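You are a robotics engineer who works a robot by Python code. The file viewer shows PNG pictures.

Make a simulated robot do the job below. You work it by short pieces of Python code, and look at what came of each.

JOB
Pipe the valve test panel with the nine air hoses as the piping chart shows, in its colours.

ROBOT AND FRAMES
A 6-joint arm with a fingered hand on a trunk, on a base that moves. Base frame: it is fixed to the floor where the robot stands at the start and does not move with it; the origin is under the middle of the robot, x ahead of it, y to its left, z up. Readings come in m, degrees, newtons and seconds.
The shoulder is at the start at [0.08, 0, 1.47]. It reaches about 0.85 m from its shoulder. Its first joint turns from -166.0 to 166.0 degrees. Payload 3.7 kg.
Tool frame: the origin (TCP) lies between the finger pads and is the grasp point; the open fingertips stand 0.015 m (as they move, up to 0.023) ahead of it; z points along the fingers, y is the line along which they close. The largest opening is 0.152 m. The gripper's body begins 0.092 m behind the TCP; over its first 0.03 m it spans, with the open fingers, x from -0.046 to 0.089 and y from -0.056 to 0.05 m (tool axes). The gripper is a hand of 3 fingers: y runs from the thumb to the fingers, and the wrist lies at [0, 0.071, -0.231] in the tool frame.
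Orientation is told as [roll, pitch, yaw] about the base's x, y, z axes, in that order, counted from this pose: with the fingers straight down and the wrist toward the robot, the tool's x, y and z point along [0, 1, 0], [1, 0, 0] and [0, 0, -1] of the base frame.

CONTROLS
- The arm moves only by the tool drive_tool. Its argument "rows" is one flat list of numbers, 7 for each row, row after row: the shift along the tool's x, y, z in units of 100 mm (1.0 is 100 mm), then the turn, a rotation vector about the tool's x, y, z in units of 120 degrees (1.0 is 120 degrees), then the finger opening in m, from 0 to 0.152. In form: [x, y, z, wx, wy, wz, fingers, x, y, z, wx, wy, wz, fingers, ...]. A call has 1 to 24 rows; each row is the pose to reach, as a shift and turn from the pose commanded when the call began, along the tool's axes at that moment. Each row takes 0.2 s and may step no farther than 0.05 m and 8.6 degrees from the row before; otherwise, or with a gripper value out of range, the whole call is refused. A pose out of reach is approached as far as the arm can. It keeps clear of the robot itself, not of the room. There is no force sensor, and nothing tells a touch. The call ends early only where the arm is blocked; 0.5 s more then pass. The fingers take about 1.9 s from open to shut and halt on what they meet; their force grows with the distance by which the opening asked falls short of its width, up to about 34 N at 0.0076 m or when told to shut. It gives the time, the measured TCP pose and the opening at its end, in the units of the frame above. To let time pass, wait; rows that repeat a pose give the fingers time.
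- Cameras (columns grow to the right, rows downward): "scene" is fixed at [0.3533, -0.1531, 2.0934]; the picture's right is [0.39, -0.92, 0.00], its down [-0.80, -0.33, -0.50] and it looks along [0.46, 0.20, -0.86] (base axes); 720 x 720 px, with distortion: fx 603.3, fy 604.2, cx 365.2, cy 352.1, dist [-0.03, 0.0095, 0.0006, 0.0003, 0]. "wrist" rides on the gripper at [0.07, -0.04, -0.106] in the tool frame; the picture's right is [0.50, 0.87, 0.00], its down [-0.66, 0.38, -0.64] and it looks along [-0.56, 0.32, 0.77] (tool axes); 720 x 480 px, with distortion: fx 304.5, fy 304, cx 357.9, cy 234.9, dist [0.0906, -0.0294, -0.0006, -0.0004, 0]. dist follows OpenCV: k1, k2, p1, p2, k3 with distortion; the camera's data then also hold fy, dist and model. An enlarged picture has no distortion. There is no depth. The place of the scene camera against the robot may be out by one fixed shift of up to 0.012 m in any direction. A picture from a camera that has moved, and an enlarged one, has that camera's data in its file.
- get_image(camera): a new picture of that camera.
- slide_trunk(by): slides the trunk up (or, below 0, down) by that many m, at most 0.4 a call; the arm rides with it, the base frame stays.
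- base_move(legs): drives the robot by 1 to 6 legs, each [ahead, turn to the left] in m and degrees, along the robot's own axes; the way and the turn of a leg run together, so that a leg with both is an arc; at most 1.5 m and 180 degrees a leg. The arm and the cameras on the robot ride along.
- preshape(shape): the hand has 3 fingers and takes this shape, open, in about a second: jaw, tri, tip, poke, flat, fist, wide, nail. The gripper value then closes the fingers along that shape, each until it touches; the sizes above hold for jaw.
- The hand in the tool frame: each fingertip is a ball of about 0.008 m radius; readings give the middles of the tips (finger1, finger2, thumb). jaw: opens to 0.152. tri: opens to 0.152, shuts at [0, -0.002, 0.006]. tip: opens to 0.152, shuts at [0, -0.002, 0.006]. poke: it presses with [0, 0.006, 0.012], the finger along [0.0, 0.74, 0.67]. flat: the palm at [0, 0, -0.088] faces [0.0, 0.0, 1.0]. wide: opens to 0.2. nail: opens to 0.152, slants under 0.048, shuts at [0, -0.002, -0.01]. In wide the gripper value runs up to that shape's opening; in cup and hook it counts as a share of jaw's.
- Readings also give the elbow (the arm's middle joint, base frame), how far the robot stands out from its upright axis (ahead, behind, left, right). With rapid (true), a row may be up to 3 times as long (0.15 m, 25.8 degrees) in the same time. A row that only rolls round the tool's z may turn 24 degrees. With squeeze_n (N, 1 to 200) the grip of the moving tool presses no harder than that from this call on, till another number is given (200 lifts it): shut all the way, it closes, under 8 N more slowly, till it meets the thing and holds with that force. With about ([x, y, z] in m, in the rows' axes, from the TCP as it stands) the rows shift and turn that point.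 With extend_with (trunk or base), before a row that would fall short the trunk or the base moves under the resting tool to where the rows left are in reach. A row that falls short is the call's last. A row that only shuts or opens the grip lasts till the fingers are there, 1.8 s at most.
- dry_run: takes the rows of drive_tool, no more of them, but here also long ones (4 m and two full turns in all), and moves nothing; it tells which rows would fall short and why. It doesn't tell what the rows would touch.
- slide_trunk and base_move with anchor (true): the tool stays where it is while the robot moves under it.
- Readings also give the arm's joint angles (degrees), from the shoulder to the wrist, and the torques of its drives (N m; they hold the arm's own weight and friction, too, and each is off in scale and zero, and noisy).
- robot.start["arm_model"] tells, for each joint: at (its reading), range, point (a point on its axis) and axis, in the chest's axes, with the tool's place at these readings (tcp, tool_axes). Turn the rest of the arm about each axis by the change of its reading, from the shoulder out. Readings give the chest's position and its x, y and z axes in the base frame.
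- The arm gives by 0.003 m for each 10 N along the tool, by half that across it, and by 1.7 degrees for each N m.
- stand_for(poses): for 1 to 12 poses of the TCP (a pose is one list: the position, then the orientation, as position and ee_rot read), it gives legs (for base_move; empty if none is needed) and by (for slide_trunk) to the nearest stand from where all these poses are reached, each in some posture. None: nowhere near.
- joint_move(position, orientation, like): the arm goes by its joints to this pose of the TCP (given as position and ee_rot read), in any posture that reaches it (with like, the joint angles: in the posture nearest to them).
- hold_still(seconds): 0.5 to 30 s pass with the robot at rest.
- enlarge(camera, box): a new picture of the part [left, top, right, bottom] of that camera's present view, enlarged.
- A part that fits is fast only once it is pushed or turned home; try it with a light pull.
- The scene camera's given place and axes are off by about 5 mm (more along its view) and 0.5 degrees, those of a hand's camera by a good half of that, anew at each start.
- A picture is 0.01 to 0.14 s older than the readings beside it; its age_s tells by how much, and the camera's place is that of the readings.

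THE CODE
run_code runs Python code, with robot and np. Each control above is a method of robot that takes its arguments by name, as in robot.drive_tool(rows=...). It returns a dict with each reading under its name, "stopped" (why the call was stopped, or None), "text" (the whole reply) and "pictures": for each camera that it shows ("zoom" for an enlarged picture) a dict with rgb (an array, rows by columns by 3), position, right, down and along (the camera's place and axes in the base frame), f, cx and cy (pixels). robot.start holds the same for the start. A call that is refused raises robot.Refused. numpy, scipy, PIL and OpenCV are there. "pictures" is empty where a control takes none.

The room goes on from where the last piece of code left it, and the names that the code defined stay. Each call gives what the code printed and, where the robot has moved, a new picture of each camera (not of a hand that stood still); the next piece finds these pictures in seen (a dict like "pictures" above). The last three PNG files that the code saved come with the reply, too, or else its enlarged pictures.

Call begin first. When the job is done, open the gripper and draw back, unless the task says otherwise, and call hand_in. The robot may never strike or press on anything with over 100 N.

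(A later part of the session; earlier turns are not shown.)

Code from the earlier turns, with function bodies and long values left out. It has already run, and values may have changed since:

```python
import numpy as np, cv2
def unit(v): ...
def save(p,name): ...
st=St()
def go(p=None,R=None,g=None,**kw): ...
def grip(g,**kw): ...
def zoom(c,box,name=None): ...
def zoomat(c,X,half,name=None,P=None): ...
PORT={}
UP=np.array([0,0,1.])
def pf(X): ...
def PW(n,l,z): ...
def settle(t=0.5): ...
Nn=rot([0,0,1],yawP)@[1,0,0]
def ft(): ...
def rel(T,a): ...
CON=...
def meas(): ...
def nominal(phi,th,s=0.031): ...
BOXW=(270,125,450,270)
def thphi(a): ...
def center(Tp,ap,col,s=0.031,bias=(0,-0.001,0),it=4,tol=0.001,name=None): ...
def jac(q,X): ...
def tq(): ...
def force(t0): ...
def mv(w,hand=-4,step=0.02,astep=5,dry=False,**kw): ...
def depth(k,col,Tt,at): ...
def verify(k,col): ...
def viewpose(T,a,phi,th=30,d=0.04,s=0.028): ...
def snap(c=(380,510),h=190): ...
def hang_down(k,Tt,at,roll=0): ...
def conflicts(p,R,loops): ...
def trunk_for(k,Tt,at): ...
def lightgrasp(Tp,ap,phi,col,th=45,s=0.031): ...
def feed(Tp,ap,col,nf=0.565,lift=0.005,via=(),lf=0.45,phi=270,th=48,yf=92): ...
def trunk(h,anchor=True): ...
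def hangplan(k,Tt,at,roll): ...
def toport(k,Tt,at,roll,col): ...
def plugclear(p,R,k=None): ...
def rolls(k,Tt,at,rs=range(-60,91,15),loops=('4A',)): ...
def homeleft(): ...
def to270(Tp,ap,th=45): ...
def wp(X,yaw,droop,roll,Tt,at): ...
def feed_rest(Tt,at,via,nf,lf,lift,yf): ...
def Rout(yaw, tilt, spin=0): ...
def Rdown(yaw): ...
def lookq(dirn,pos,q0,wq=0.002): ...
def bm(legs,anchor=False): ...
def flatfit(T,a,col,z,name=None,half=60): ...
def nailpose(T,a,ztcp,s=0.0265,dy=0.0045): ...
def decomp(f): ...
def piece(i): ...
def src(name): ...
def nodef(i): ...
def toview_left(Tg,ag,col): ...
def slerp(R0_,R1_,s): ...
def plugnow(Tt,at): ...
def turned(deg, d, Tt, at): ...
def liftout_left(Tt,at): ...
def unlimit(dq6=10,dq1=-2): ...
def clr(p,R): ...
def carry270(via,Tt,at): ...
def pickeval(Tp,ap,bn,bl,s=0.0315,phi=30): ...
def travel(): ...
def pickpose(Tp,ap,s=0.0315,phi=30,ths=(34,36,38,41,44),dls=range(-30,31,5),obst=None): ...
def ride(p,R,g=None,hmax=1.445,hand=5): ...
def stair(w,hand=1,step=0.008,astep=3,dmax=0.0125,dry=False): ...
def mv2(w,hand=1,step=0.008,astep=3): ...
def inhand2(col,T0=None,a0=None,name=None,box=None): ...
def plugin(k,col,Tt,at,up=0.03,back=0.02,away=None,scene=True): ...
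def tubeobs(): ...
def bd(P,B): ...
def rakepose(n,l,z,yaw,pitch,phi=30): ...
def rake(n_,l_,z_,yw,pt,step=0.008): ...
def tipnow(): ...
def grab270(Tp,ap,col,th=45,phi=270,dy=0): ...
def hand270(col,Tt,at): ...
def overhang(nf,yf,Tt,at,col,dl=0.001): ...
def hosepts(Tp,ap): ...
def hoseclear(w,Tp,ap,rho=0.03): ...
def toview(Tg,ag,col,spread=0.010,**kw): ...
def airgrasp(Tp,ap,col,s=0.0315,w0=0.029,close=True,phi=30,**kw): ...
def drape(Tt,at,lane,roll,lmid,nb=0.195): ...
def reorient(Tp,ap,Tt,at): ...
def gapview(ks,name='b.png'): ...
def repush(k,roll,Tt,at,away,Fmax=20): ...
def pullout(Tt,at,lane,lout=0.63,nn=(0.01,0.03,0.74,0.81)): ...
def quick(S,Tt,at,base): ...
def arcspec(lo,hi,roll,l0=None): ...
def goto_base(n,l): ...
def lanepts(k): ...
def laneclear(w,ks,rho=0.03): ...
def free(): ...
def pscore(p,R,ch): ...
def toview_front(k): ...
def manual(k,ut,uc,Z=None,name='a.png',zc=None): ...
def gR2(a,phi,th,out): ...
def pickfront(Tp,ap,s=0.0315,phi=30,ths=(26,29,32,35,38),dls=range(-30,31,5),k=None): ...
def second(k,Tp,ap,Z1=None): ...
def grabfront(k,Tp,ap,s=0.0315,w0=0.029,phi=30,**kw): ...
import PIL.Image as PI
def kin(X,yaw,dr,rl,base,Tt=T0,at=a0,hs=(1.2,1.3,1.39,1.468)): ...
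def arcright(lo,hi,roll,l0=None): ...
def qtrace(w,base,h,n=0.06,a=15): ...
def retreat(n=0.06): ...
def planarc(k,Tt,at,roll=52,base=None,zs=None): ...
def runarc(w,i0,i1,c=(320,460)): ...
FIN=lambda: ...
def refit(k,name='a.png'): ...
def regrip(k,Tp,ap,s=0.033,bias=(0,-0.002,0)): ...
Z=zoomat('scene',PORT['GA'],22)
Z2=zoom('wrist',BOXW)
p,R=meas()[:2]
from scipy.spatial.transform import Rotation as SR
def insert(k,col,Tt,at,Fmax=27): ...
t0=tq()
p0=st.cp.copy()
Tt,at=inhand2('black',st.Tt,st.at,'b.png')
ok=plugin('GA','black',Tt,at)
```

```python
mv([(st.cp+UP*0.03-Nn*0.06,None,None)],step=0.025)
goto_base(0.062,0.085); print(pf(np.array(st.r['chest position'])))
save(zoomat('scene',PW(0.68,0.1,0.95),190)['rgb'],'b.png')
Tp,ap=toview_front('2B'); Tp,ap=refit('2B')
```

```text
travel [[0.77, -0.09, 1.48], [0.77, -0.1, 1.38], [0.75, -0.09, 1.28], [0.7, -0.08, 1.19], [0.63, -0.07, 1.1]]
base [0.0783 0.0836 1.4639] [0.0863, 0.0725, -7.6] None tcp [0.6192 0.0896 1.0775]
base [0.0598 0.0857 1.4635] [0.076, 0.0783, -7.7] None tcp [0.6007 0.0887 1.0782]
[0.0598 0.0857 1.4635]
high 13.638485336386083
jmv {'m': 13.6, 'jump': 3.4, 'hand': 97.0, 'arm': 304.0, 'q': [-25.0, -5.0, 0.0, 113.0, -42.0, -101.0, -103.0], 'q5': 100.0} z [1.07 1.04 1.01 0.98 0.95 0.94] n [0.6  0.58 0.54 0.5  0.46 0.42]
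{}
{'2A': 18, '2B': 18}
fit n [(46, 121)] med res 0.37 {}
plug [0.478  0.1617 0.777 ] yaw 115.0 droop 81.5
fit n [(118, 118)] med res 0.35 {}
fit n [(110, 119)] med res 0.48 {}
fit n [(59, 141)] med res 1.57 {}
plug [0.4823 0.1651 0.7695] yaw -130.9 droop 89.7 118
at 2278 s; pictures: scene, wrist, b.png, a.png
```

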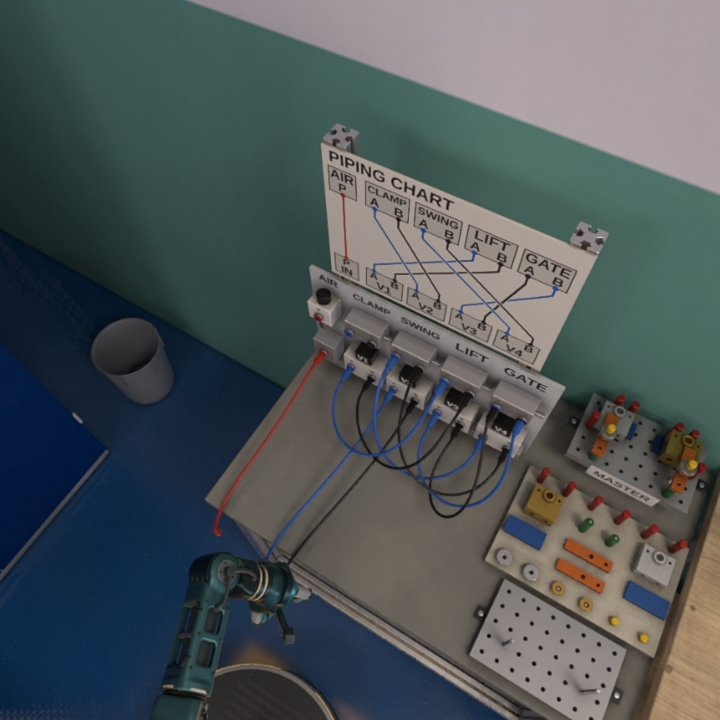

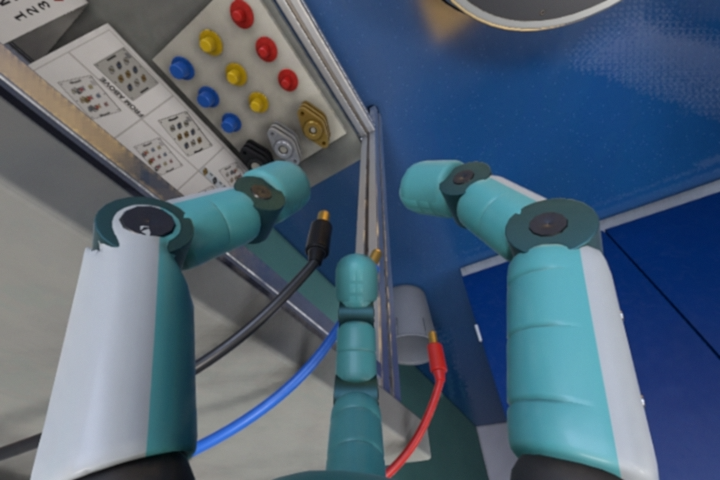

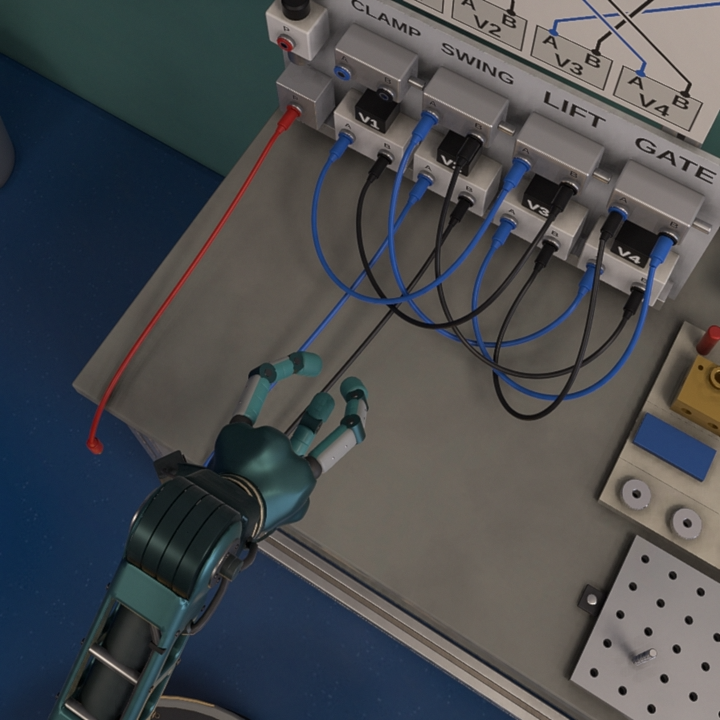

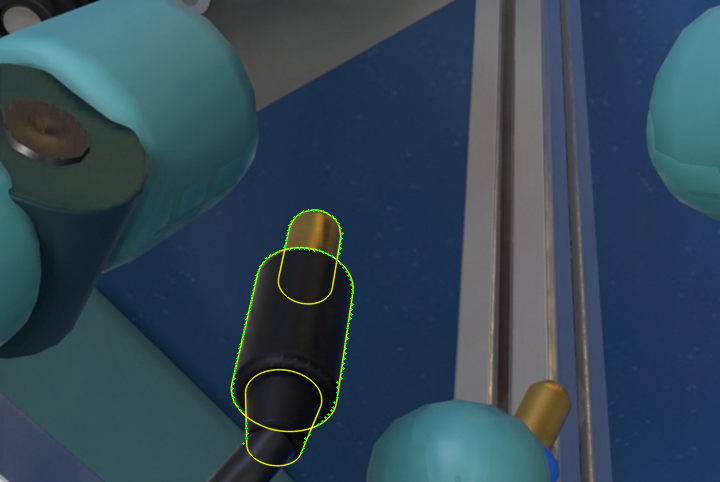

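```python
def grabfront(k,Tp,ap,s=0.0328,w0=0.029,phi=30,bias=(0,-0.0018,0),**kw):
    col=CON[k][1]
    p,R=pickfront(Tp,ap,s,phi,k=k,**kw); f=np.radians(phi); e=R@np.array([np.cos(f),np.sin(f),0]); u=unit(e*0.85-R[:,2]*0.5)
    w=[(p+u*0.024,slerp(R,st.cR,0.45),w0+0.004),(p+u*0.009,slerp(R,st.cR,0.12),w0),(p+u*0.001,R,None)]
    mv2(w,hand=1); settle()
    Tt,at=center(Tp,ap,col,s,bias=bias,name='a.png',tol=0.0008); rel(Tt,at)
    e=Tt-at*s-np.array([0,0,0.0055])-bias
    if np.linalg.norm(e)>0.002: st.Tt,st.at=Tt,at; raise RuntimeError('not closing')
    grip(0.0,squeeze_n=10,quiet=True); settle(0.5); print(ft())
    th,ph=thphi(at); return inhand2(col,*nominal(ph,th-11,s-0.002),name='b.png')
T1,a1=Tp,ap
Tp,ap=second('2B',Tp,ap)
assert np.linalg.norm(Tp-T1)<0.005
Tp=0.5*(Tp+T1); ap=unit(ap+a1)
Tt,at=grabfront('2B',Tp,ap)
```

```text
pick th 32 dyaw -5 clear 8.6 margin 27.2 neigh -8
fit n [(46, 161)] med res 0.22 {}
fit n [(101, 112), (58, 157)] med res 0.68 {}
single [0.4831 0.1644 0.768 ] [-0.013  -0.0136 -0.9998] both [0.4825 0.1653 0.7694] [ 0.0409  0.0377 -0.9985]
pick th 32 dyaw 10 clear 7.8 margin 16.9 neigh -8
fit n [(64, 142)] med res 0.14 {}
  centre err [1.111  0.8744 1.7564] (34.4, 27.3) track [ 0.3931  0.569  -0.2942]
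fit n [(62, 147)] med res 0.17 {}
  centre err [ 1.2533  0.0612 -0.8005] (34.7, 26.3) track [2.4413 1.6777 1.1039]
fit n [(60, 147)] med res 0.20 {}
  centre err [ 0.5068 -0.0076 -0.1167] (34.6, 26.3) track [ 1.4817  0.9626 -0.7393]
s 20.0 up 12.3 left -13.4 d 18.2 | s 39.2 up -20.2 left -9.7 d 22.4 | s 38.2 up 5.2 left 20.0 d 20.7
('rho', array([12.6, 12.6, 12.5]), 'z', array([5.6, 5.9, 6. ]), 'w', 0.0107, 'h', array([-57.4, -46.7, -47.6]))
  T_t [ 9.   6.3 33.5] (21.2, 33.7) [35, 28, 34, 25]
s 25.5 up -11.6 left 1.1 d 11.6 | s 32.0 up 8.5 left 8.8 d 12.3 | s 32.1 up 3.9 left -12.0 d 12.6
at 2287 s; pictures: scene, wrist, a.png, b.png
```

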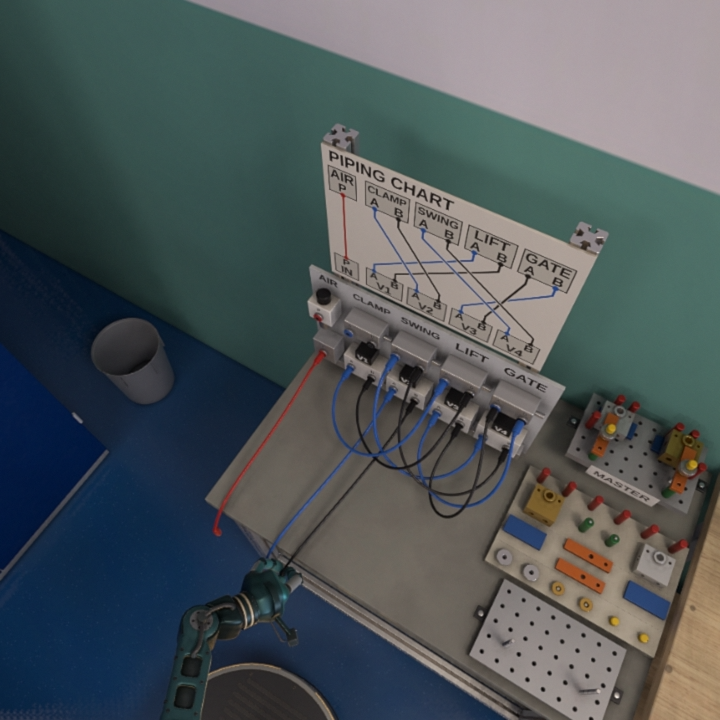

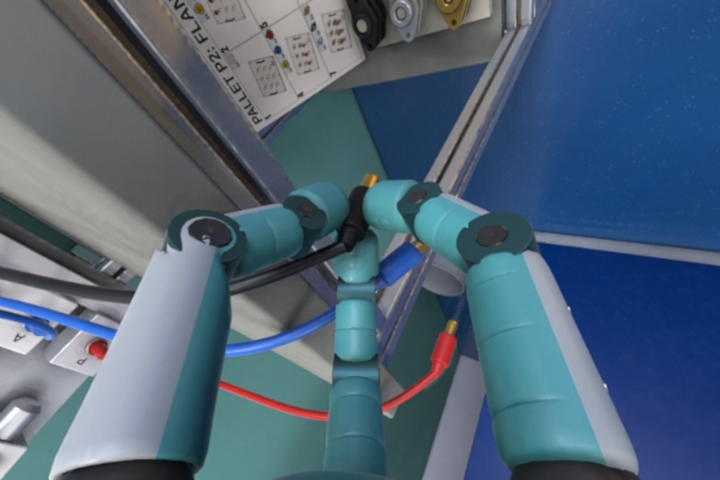

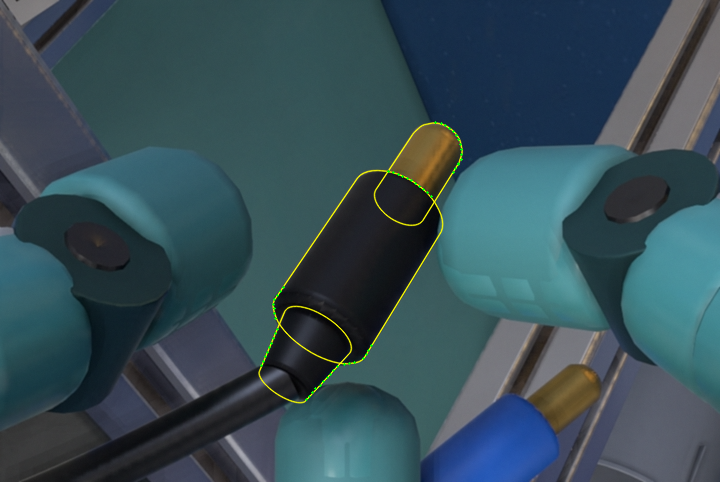

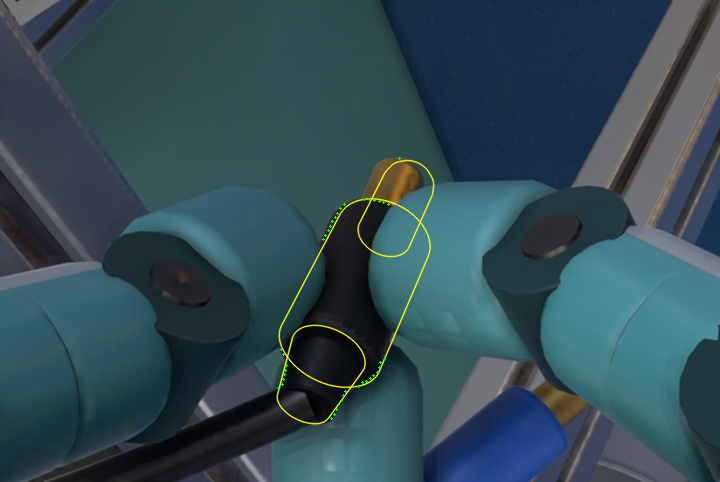

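```python
Tt,at=nominal(33,17,0.031)
w=planarc('2B',Tt,at)
runarc(w,0,5,c=(320,480))
```

```text
plug [0.4879 0.1663 0.7706] 16 74
tuned 20.9
[[  0.45   0.17   0.79 178.    82.    -1.48]
 [  0.44   0.17   0.84 175.    50.    -6.55]
 [  0.45   0.22   0.93 154.16  22.33 -60.74]
 [  0.53   0.31   0.97 110.51  -2.   -58.31]
 [  0.65   0.36   1.08  64.43  -8.06 -23.36]
 [  0.76   0.3    1.14  22.41  -1.51   1.25]
 [  0.84   0.2    1.14   0.     0.    52.  ]]
mv: clear 15 cap 16.7 [(0, 58, 1.463, 16)]
{'2A': -2} [{}, {}, {}, {}, {}, {}, {}] [29, 19, 21, 28, 24, 38, 51]
('rho', array([12.5, 12.6, 12.5]), 'z', array([5.3, 5.9, 6. ]), 'w', 0.0094)
at 2299 s; pictures: scene, wrist, a.png
```

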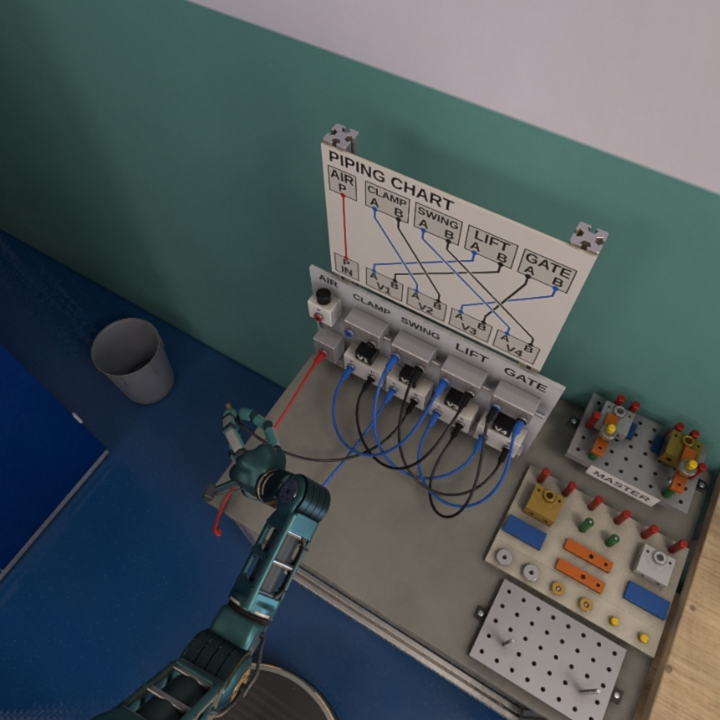

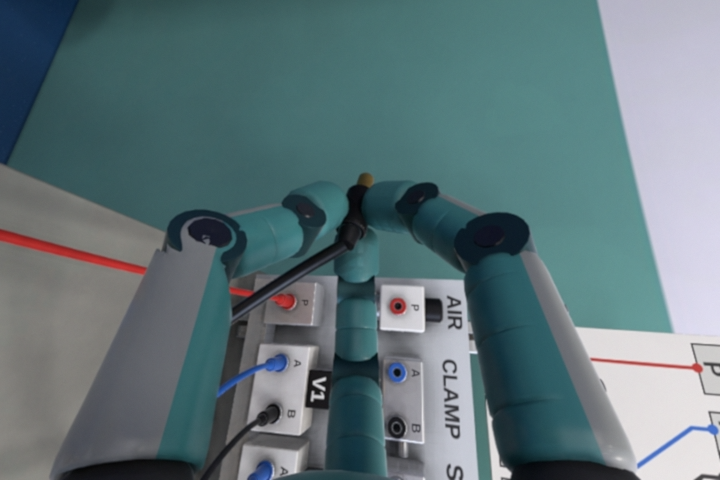

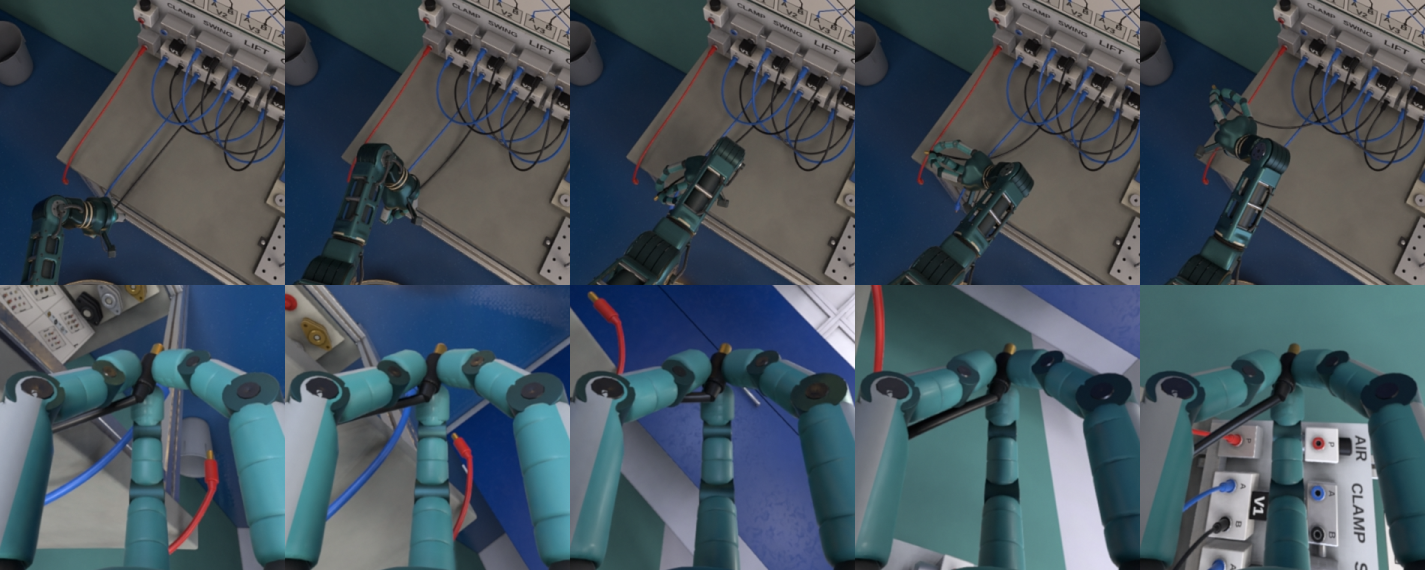

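```python
w2=[wp(PW(0.70,0.275,1.14),28,-4,10,Tt,at),wp(PW(0.77,0.205,1.145),5,0,42,Tt,at),wp(PW(0.845,0.197,1.135),0,0,46,Tt,at)]
mv(w2,dry=True); print([conflicts(p,R,FIN()) for p,R,g in w2])
runarc(w2,0,3,c=(340,440))
grip(0.0,squeeze_n=25,quiet=True); settle(0.5); print(ft()[:6])
Tt,at=inhand2('black',Tt,at,'b.png')
rolls('CB',Tt,at,rs=(-50,-40,0,20,30,35,40,45,50),loops=FIN())
```

```text
mv: clear 74 cap 18.0 [(0, 23, 1.463, 24)]
[{}, {}, {}]
('rho', array([12.5, 12.6, 12.5]), 'z', array([5.3, 5.9, 6. ]), 'w', 0.0094)
('rho', array([11.5, 12.1, 12.5]), 'z', array([5.1, 5.5, 6. ]), 'w', 0.0099)
  T_t [ 4.6  2.8 37.2] (13.7, 23.4) [4, 23, 52, 50]
s 29.8 up 9.7 left -9.4 d 13.5 | s 33.7 up -9.3 left -4.5 d 10.3 | s 32.8 up 5.9 left 11.1 d 12.5
 roll -50 plug 18 SA box 11 kin 40 {}
 roll -40 plug 13 SA box 11 kin 41 {}
 roll 0 plug 9 SA box 11 kin 47 {'4A': {'fing': 4}}
 roll 20 plug 18 SA box 11 kin 49 {}
 roll 30 plug 24 SA box 11 kin 51 {}
 roll 35 plug 26 SA box 11 kin 50 {}
 roll 40 plug 23 SA box 11 kin 49 {}
 roll 45 plug 20 SA box 11 kin 47 {}
 roll 50 plug 17 SA box 11 kin 44 {}
at 2306 s; pictures: scene, wrist, a.png, b.png
```

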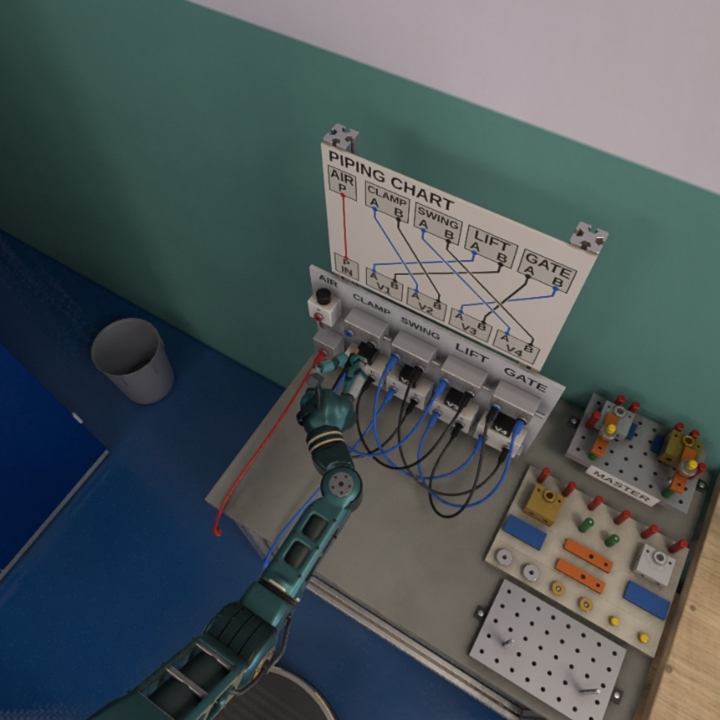

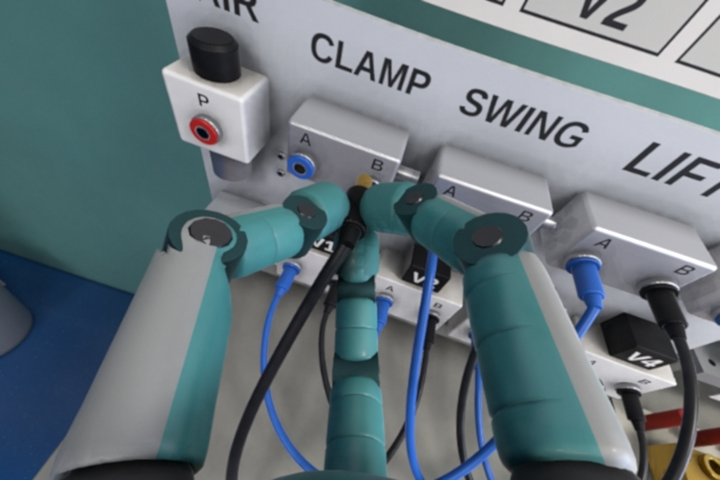

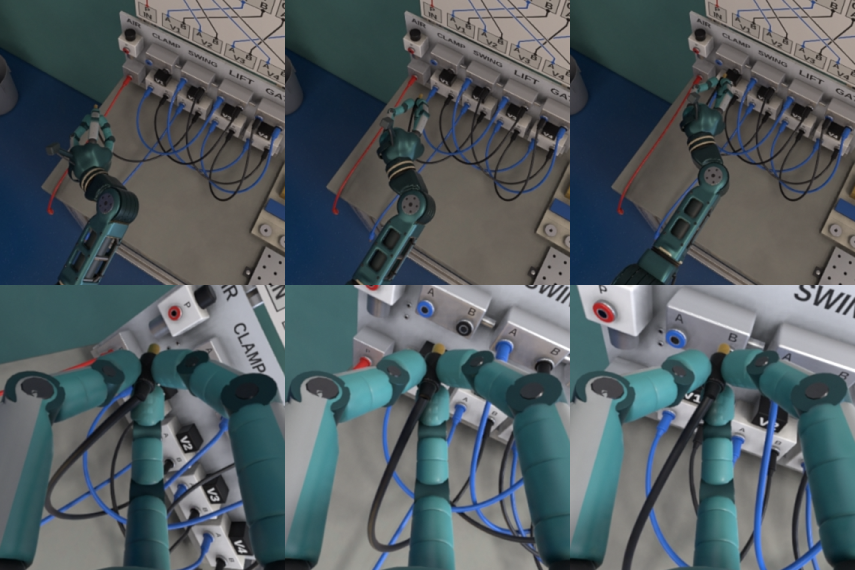

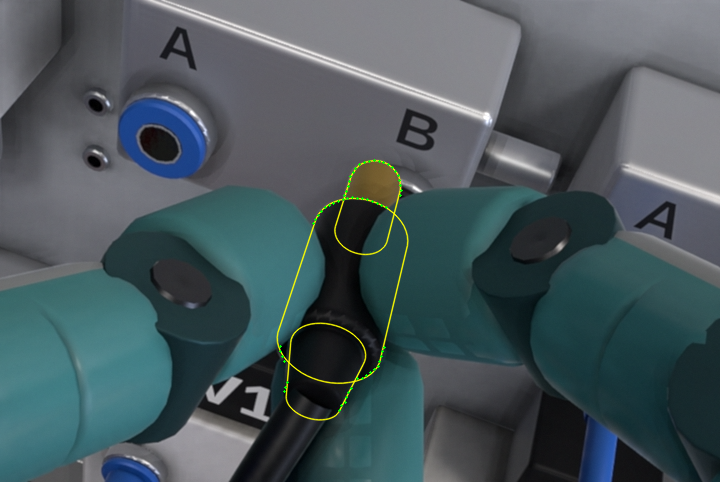

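```python
mv([wp(PORT['CB']-Nn*0.028,0,0,38,Tt,at)],step=0.012)
ok=plugin('CB','black',Tt,at); print(ok)
```

```text
trunk for CB 1.17 28 [ -1.  53.   0.  76.  56. -59.  64.]
fit n [(76, 146)] med res 0.33 {}
  CB tip n-28.8 l2.18 z2.50 yaw 0.0 pitch -1.6 | hand [ 5.5  1.7 34.3] (12.4, 26.9) edges [69, 44] ['AIR', 'CA', 'CB'] [ 0.3 -0.   0.2]
  CB tip n-13.1 l-0.71 z0.52 yaw -0.0 pitch 0.5 | hand [ 6.   1.6 33.7] (13.0, 25.7) edges [67, 40] ['AIR', 'CA', 'CB'] [ 0.7 -0.2  0.1]
  CB tip n-6.4 l0.33 z0.60 yaw 0.5 pitch 0.4 | hand [ 6.   1.3 33.8] (12.6, 24.1) edges [68, 40] ['AIR', 'CA', 'CB'] [ 0.2 -0.4 -1.6]
  cmd:arm/force 7.0:6.6/3N(0.0,0.6|-0.0,-0.1) 12.0:9.0/4N(0.5,0.5|-0.1,0.0) 18.0:11.6/11N(-0.4,0.5|0.1,0.0) 20.5:16.7/9N(0.6,-0.4|0.0,-0.0) 22.5:16.9/12N(0.7,-0.4|0.0,0.0) 24.5:17.3/16N(-0.3,0.0|0.0,0.2) 12.8:15.3/-3N(-0.3,-0.6|0.4,-0.1) 10.8:15.7/-9N(-0.8,-0.4|0.2,-0.3) 26.5:16.9/18N(-0.6,-0.3|0.4,0.1) SEATED
fit lost
  verify CB [14.6  0.   0. ] 3
True
at 2336 s; pictures: scene, wrist, a.png, b.png
```

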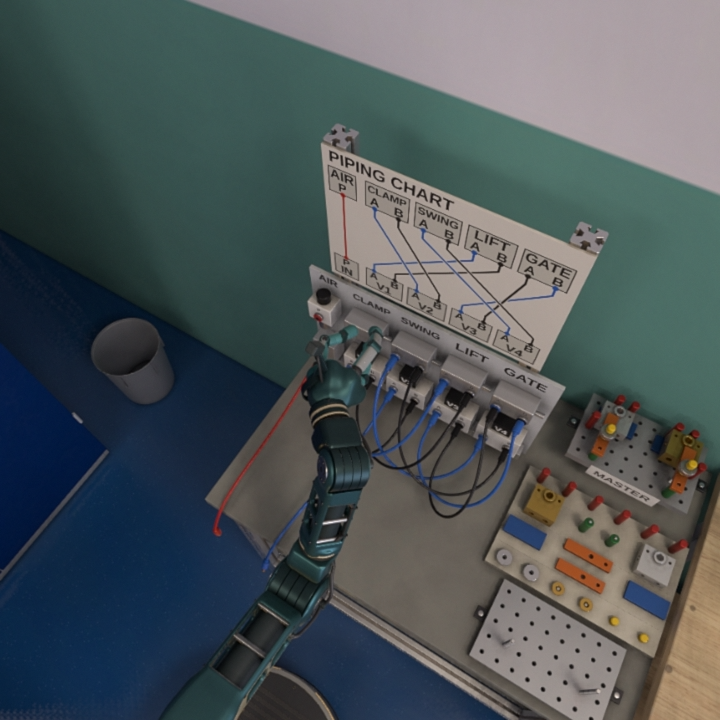

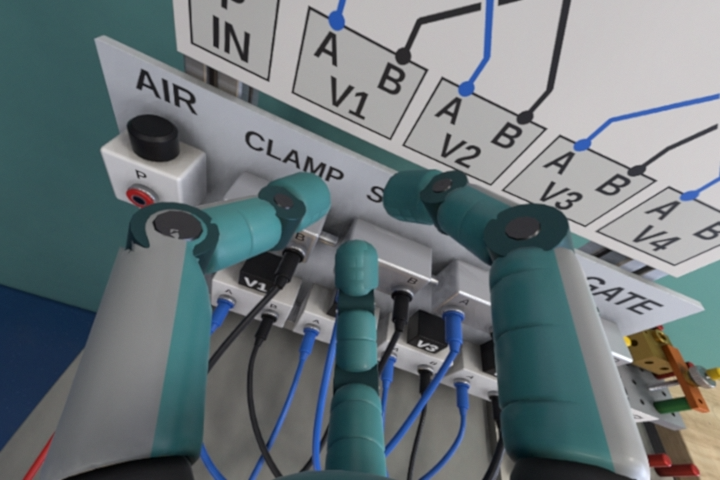

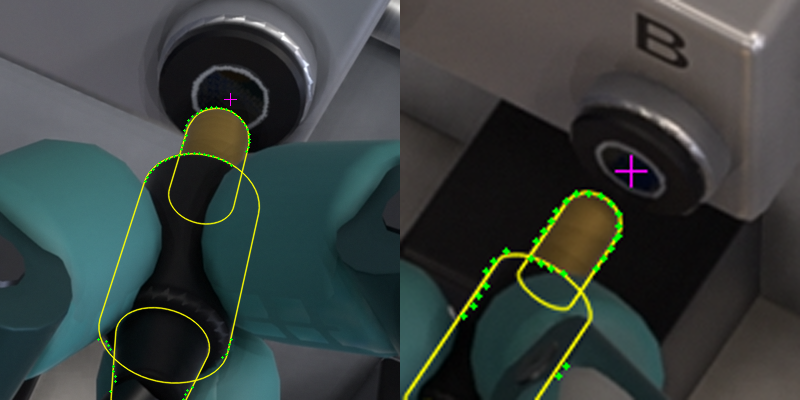

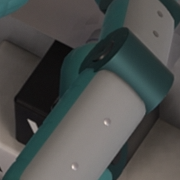

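```python
retreat(); save(np.hstack([verify('CB','black'),verify('GA','black')]),'b.png')
Tp,ap=toview_front('2A'); Tp,ap=refit('2A')
```

```text
travel [[0.78, 0.16, 1.51], [0.78, 0.13, 1.4], [0.75, 0.11, 1.3], [0.7, 0.1, 1.2], [0.63, 0.09, 1.11]]
  verify CB [16.2  0.9  0. ] 49
  verify GA [14.6 -0.2 -0. ] 48
high 13.161373445182463
jmv {'m': 13.2, 'jump': 2.8, 'hand': 103.0, 'arm': 318.0, 'q': [-40.0, -9.0, 0.0, 114.0, -48.0, -102.0, -85.0], 'q5': 99.9} z [1.07 1.04 1.01 0.98 0.95 0.94] n [0.59 0.57 0.53 0.49 0.45 0.41]
{}
{'2A': 18}
fit n [(65, 167)] med res 0.21 {}
plug [0.4503 0.1962 0.7881] yaw -166.3 droop 43.6
fit n [(51, 122)] med res 0.20 {}
fit n [(130, 136)] med res 0.24 {}
fit n [(56, 143)] med res 0.46 {}
plug [0.4678 0.2111 0.7717] yaw 168.4 droop 67.1 130
at 2351 s; pictures: scene, wrist, b.png, a.png
```

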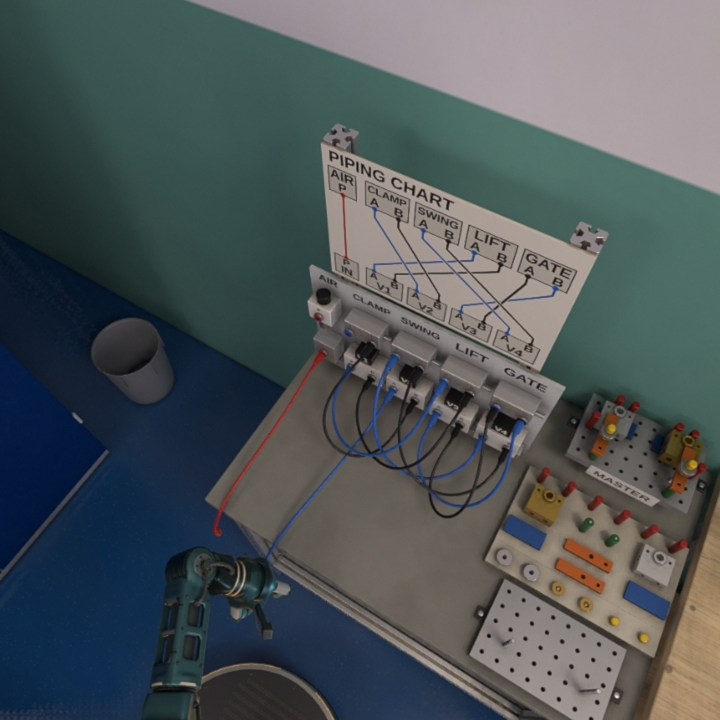

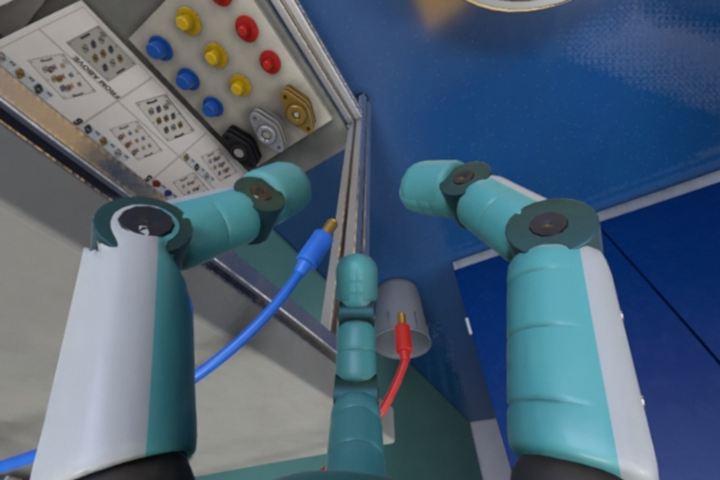

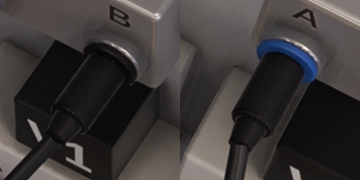

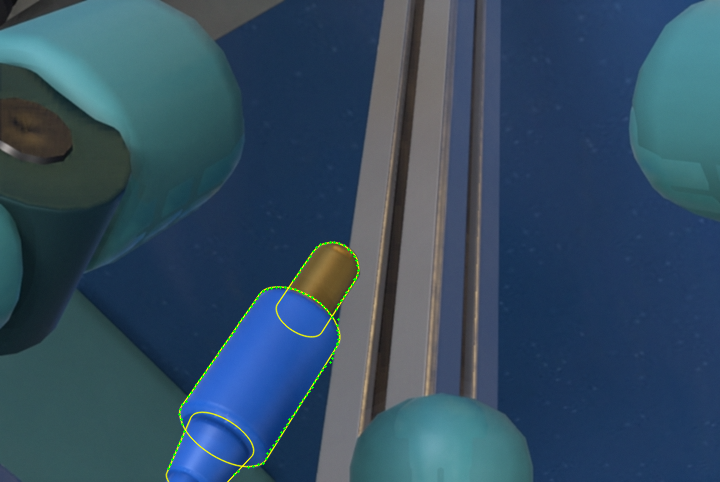

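```python
T1,a1=Tp,ap
Tp,ap=second('2A',Tp,ap)
assert np.linalg.norm(Tp-T1)<0.005
Tp=0.5*(Tp+T1); ap=unit(ap+a1)
Tt,at=grabfront('2A',Tp,ap,s=0.032,bias=(0,-0.0013,0))
```

```text
pick th 38 dyaw 0 clear 8.3 margin 33.8 neigh 99
fit n [(115, 169)] med res 0.32 {}
fit n [(128, 134), (106, 163)] med res 1.33 {}
single [0.4665 0.2114 0.7714] [-0.4218  0.056  -0.905 ] both [0.4704 0.2145 0.7662] [-0.4357  0.0515 -0.8986]
Traceback (most recent call last):
  File "code284", line 3, in <module>
    assert np.linalg.norm(Tp-T1)<0.005
           ^^^^^^^^^^^^^^^^^^^^^^^^^^^
AssertionError
at 2352 s; pictures: scene, wrist, a.png
```

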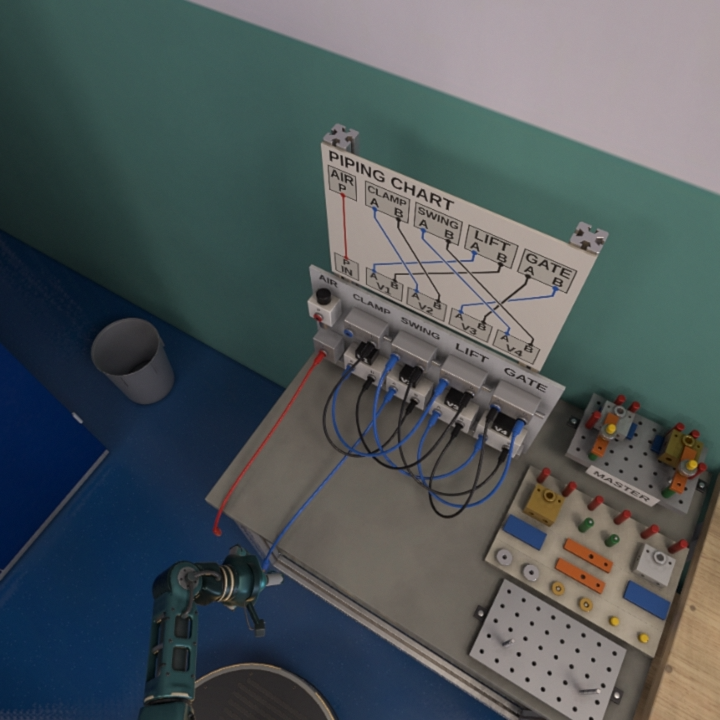

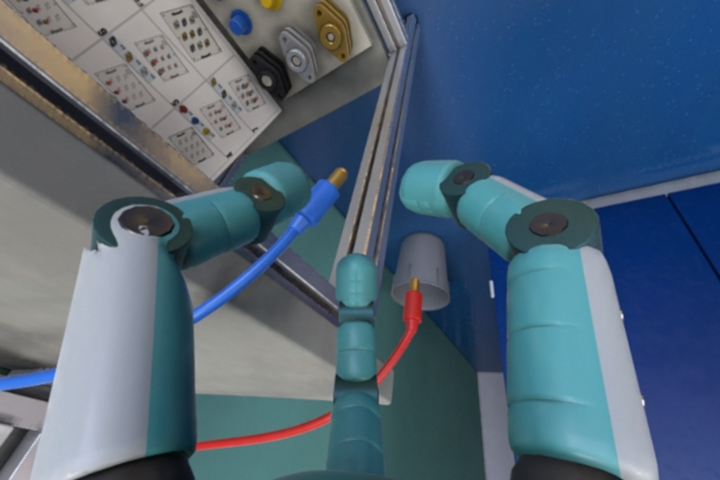

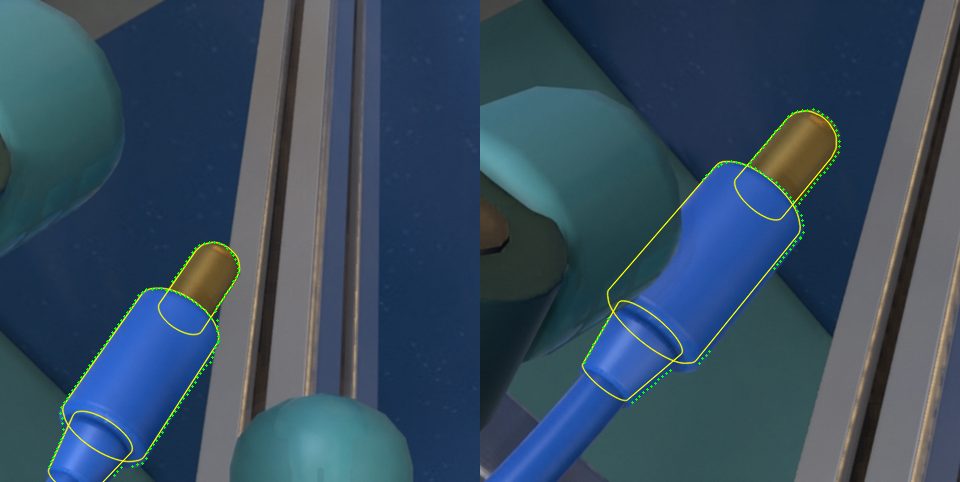

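```python
Tp=PW(0.467,0.2113,0.7715); ap=unit(PW(-0.41,0.065,-0.91)-PW(0,0,0))
Tt,at=grabfront('2A',Tp,ap,s=0.032,bias=(0,-0.0013,0))
```

```text
pick th 38 dyaw 0 clear 7.4 margin 35.7 neigh 99
fit n [(115, 146)] med res 0.27 {}
  centre err [2.1486 1.4903 1.5182] (37.3, 30.1) track [ 2.2016 -1.0392  1.4725]
fit n [(125, 145)] med res 0.30 {}
  centre err [-1.0609 -0.8012  0.7209] (37.0, 30.4) track [ 0.4535 -0.2436  0.4365]
fit n [(121, 147)] med res 0.28 {}
  centre err [ 1.0376 -0.1509  0.1406] (37.1, 30.4) track [ 1.8487 -0.1587  3.0731]
fit n [(119, 146)] med res 0.40 {}
  centre err [-0.5806 -0.1323 -0.724 ] (36.8, 30.4) track [1.0151 0.8679 0.8947]
s 17.6 up 18.3 left 2.8 d 18.5 | s 36.6 up -4.4 left -23.4 d 23.8 | s 37.4 up -12.7 left 17.0 d 21.2
('rho', array([ 9.8, 15.5, 12.8]), 'z', array([5.1, 6.1, 7.1]), 'w', 0.0116, 'h', array([-52.6, -48.6, -51.5]))
  T_t [ 7.6  7.8 34.9] (25.5, 34.9) [60, 47, 11, 57]
s 27.3 up 9.7 left 7.7 d 12.3 | s 32.9 up 3.1 left -12.2 d 12.6 | s 32.7 up -9.0 left 10.0 d 13.4
at 2358 s; pictures: scene, wrist, a.png, b.png
```

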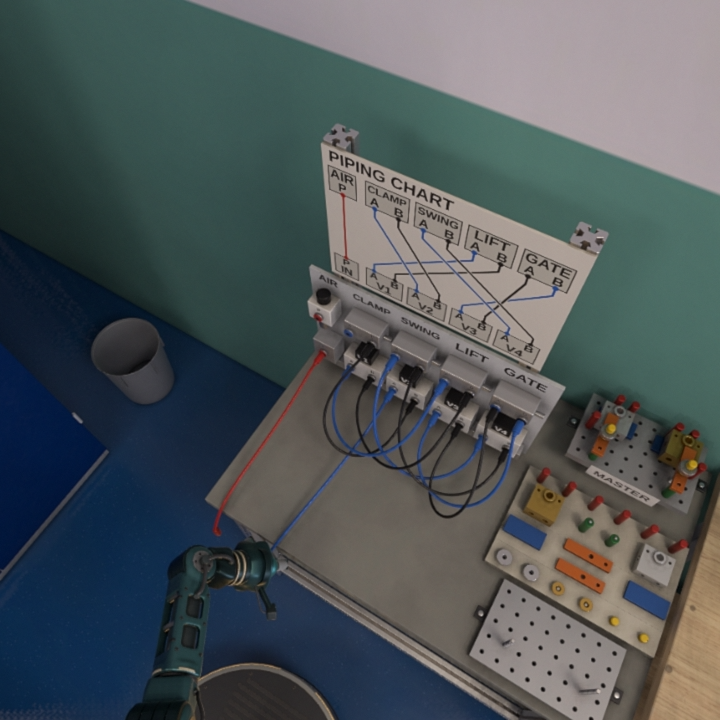

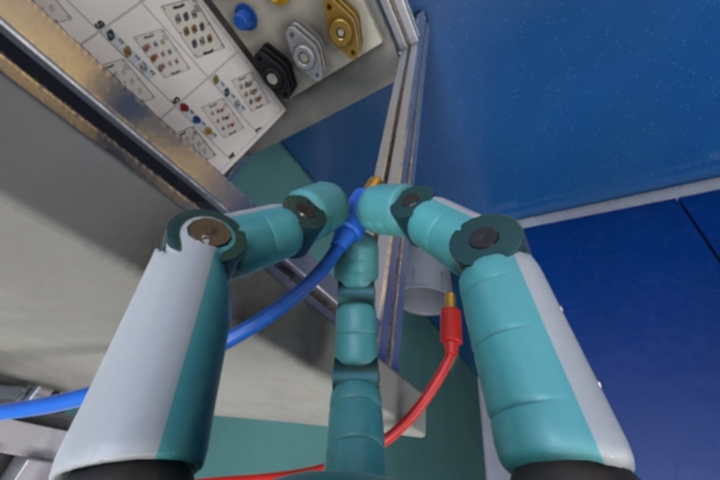

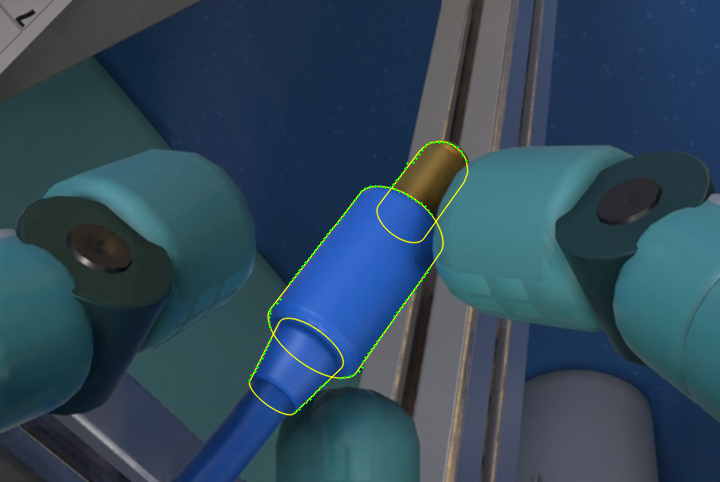

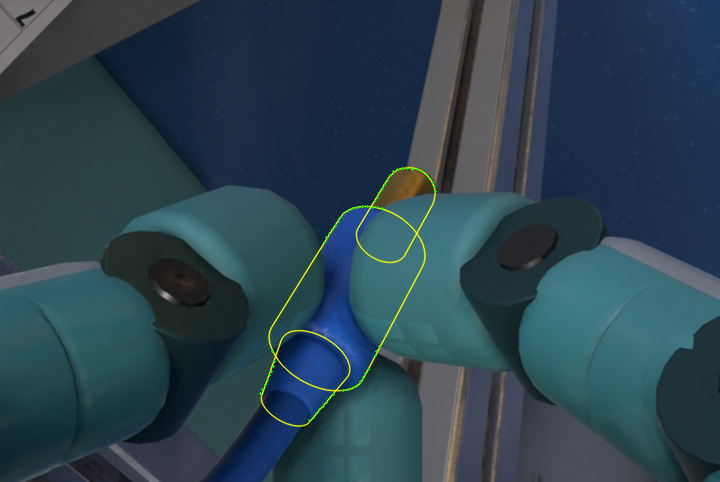

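```python
w=planarc('2A',Tt,at)
runarc(w,0,5,c=(300,460))
```

```text
plug [0.4747 0.214  0.7677] 152 77
tuned 21.8
[[  0.45   0.21   0.79 178.    74.74  -1.67]
 [  0.44   0.21   0.84 175.    49.39 -15.43]
 [  0.46   0.28   0.93 155.56  18.47 -65.  ]
 [  0.53   0.37   0.98 102.15   3.97 -54.29]
 [  0.65   0.41   1.07  53.69  -6.8  -13.73]
 [  0.76   0.33   1.15  16.97  -3.23  -2.93]
 [  0.84   0.25   1.14   0.     0.    52.  ]]
mv: clear 20 cap 18.0 [(0, 53, 1.467, 23)]
{} [{}, {}, {}, {}, {}, {}, {}] [32, 23, 26, 27, 29, 36, 53]
('rho', array([ 9.8, 15.1, 13.4]), 'z', array([5.1, 4.9, 5. ]), 'w', 0.0124)
at 2370 s; pictures: scene, wrist, a.png
```

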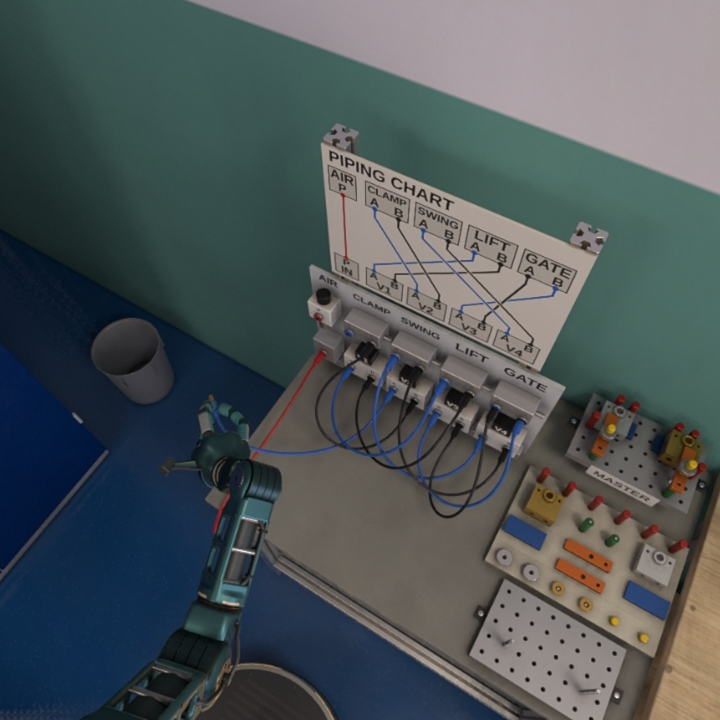

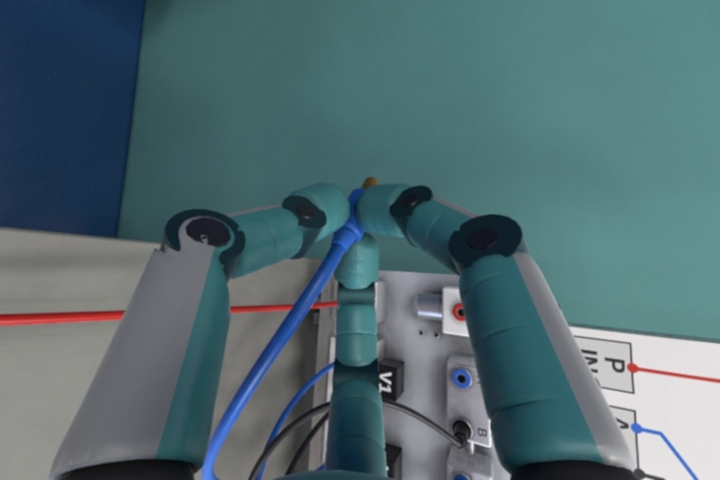

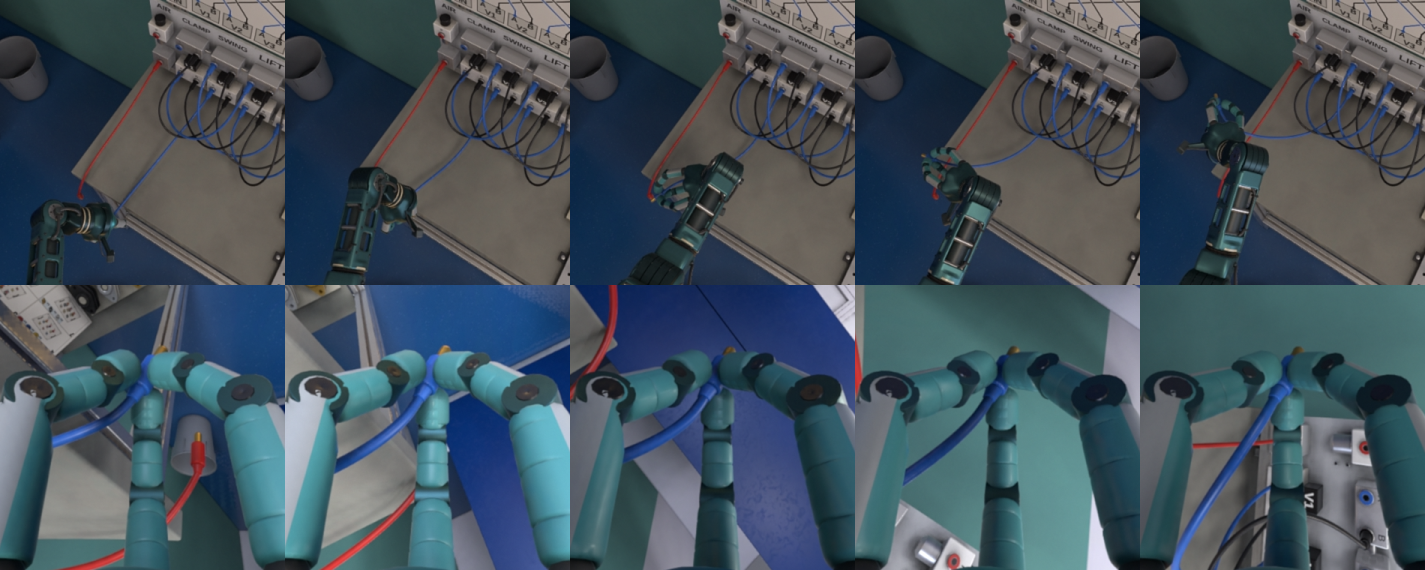

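```python
w2=[wp(PW(0.715,0.335,1.135),26,-4,10,Tt,at),wp(PW(0.785,0.265,1.14),5,0,40,Tt,at),wp(PW(0.84,0.25,1.135),0,0,42,Tt,at)]
mv(w2,dry=True); print([conflicts(p,R,FIN()) for p,R,g in w2],[clr(p,R) for p,R,g in w2])
runarc(w2,0,3,c=(320,420))
grip(0.0,squeeze_n=25,quiet=True); settle(0.5); print(ft()[:6])
Tt,at=inhand2('blue',Tt,at,'b.png')
rolls('CA',Tt,at,rs=(-50,-40,20,30,35,40,45,50),loops=FIN())
```

```text
mv: clear 78 cap 18.0 [(0, 19, 1.466, 28)]
[{}, {}, {}] [{'fing': 197, 'palm': 272, 'wrist': 316, 'cam': 324}, {'fing': 130, 'palm': 218, 'wrist': 273, 'cam': 255}, {'fing': 78, 'palm': 169, 'wrist': 227, 'cam': 203}]
('rho', array([ 9.8, 15.1, 11.9]), 'z', array([5.1, 4.9, 5. ]), 'w', 0.0113)
('rho', array([ 9.1, 14.5, 11.9]), 'z', array([5.5, 5. , 5. ]), 'w', 0.0118)
  T_t [ 5.3  5.8 35.3] (21.2, 33.7) [48, -10, 47, 46]
s 27.2 up 10.5 left -6.7 d 12.4 | s 33.5 up -9.7 left -5.6 d 11.2 | s 33.2 up 7.3 left 9.8 d 12.2
 roll -50 plug 20 CB box 8 kin 26 {}
 roll -40 plug 17 CB box 8 kin 30 {}
 roll 20 plug 10 CB box 8 kin 43 {'2B': {'fing': -1}}
 roll 30 plug 16 CB box 8 kin 44 {'2B': {'fing': -1, 'palm': 5}}
 roll 35 plug 19 CB box 8 kin 44 {'2B': {'fing': 0, 'palm': 2}}
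 roll 40 plug 22 CB box 8 kin 44 {'2B': {'fing': 0, 'palm': 0}}
 roll 45 plug 19 CB box 8 kin 44 {'2B': {'fing': 3, 'palm': -4}}
 roll 50 plug 16 CB box 8 kin 44 {'2B': {'fing': 6, 'palm': -7}}
at 2377 s; pictures: scene, wrist, a.png, b.png
```

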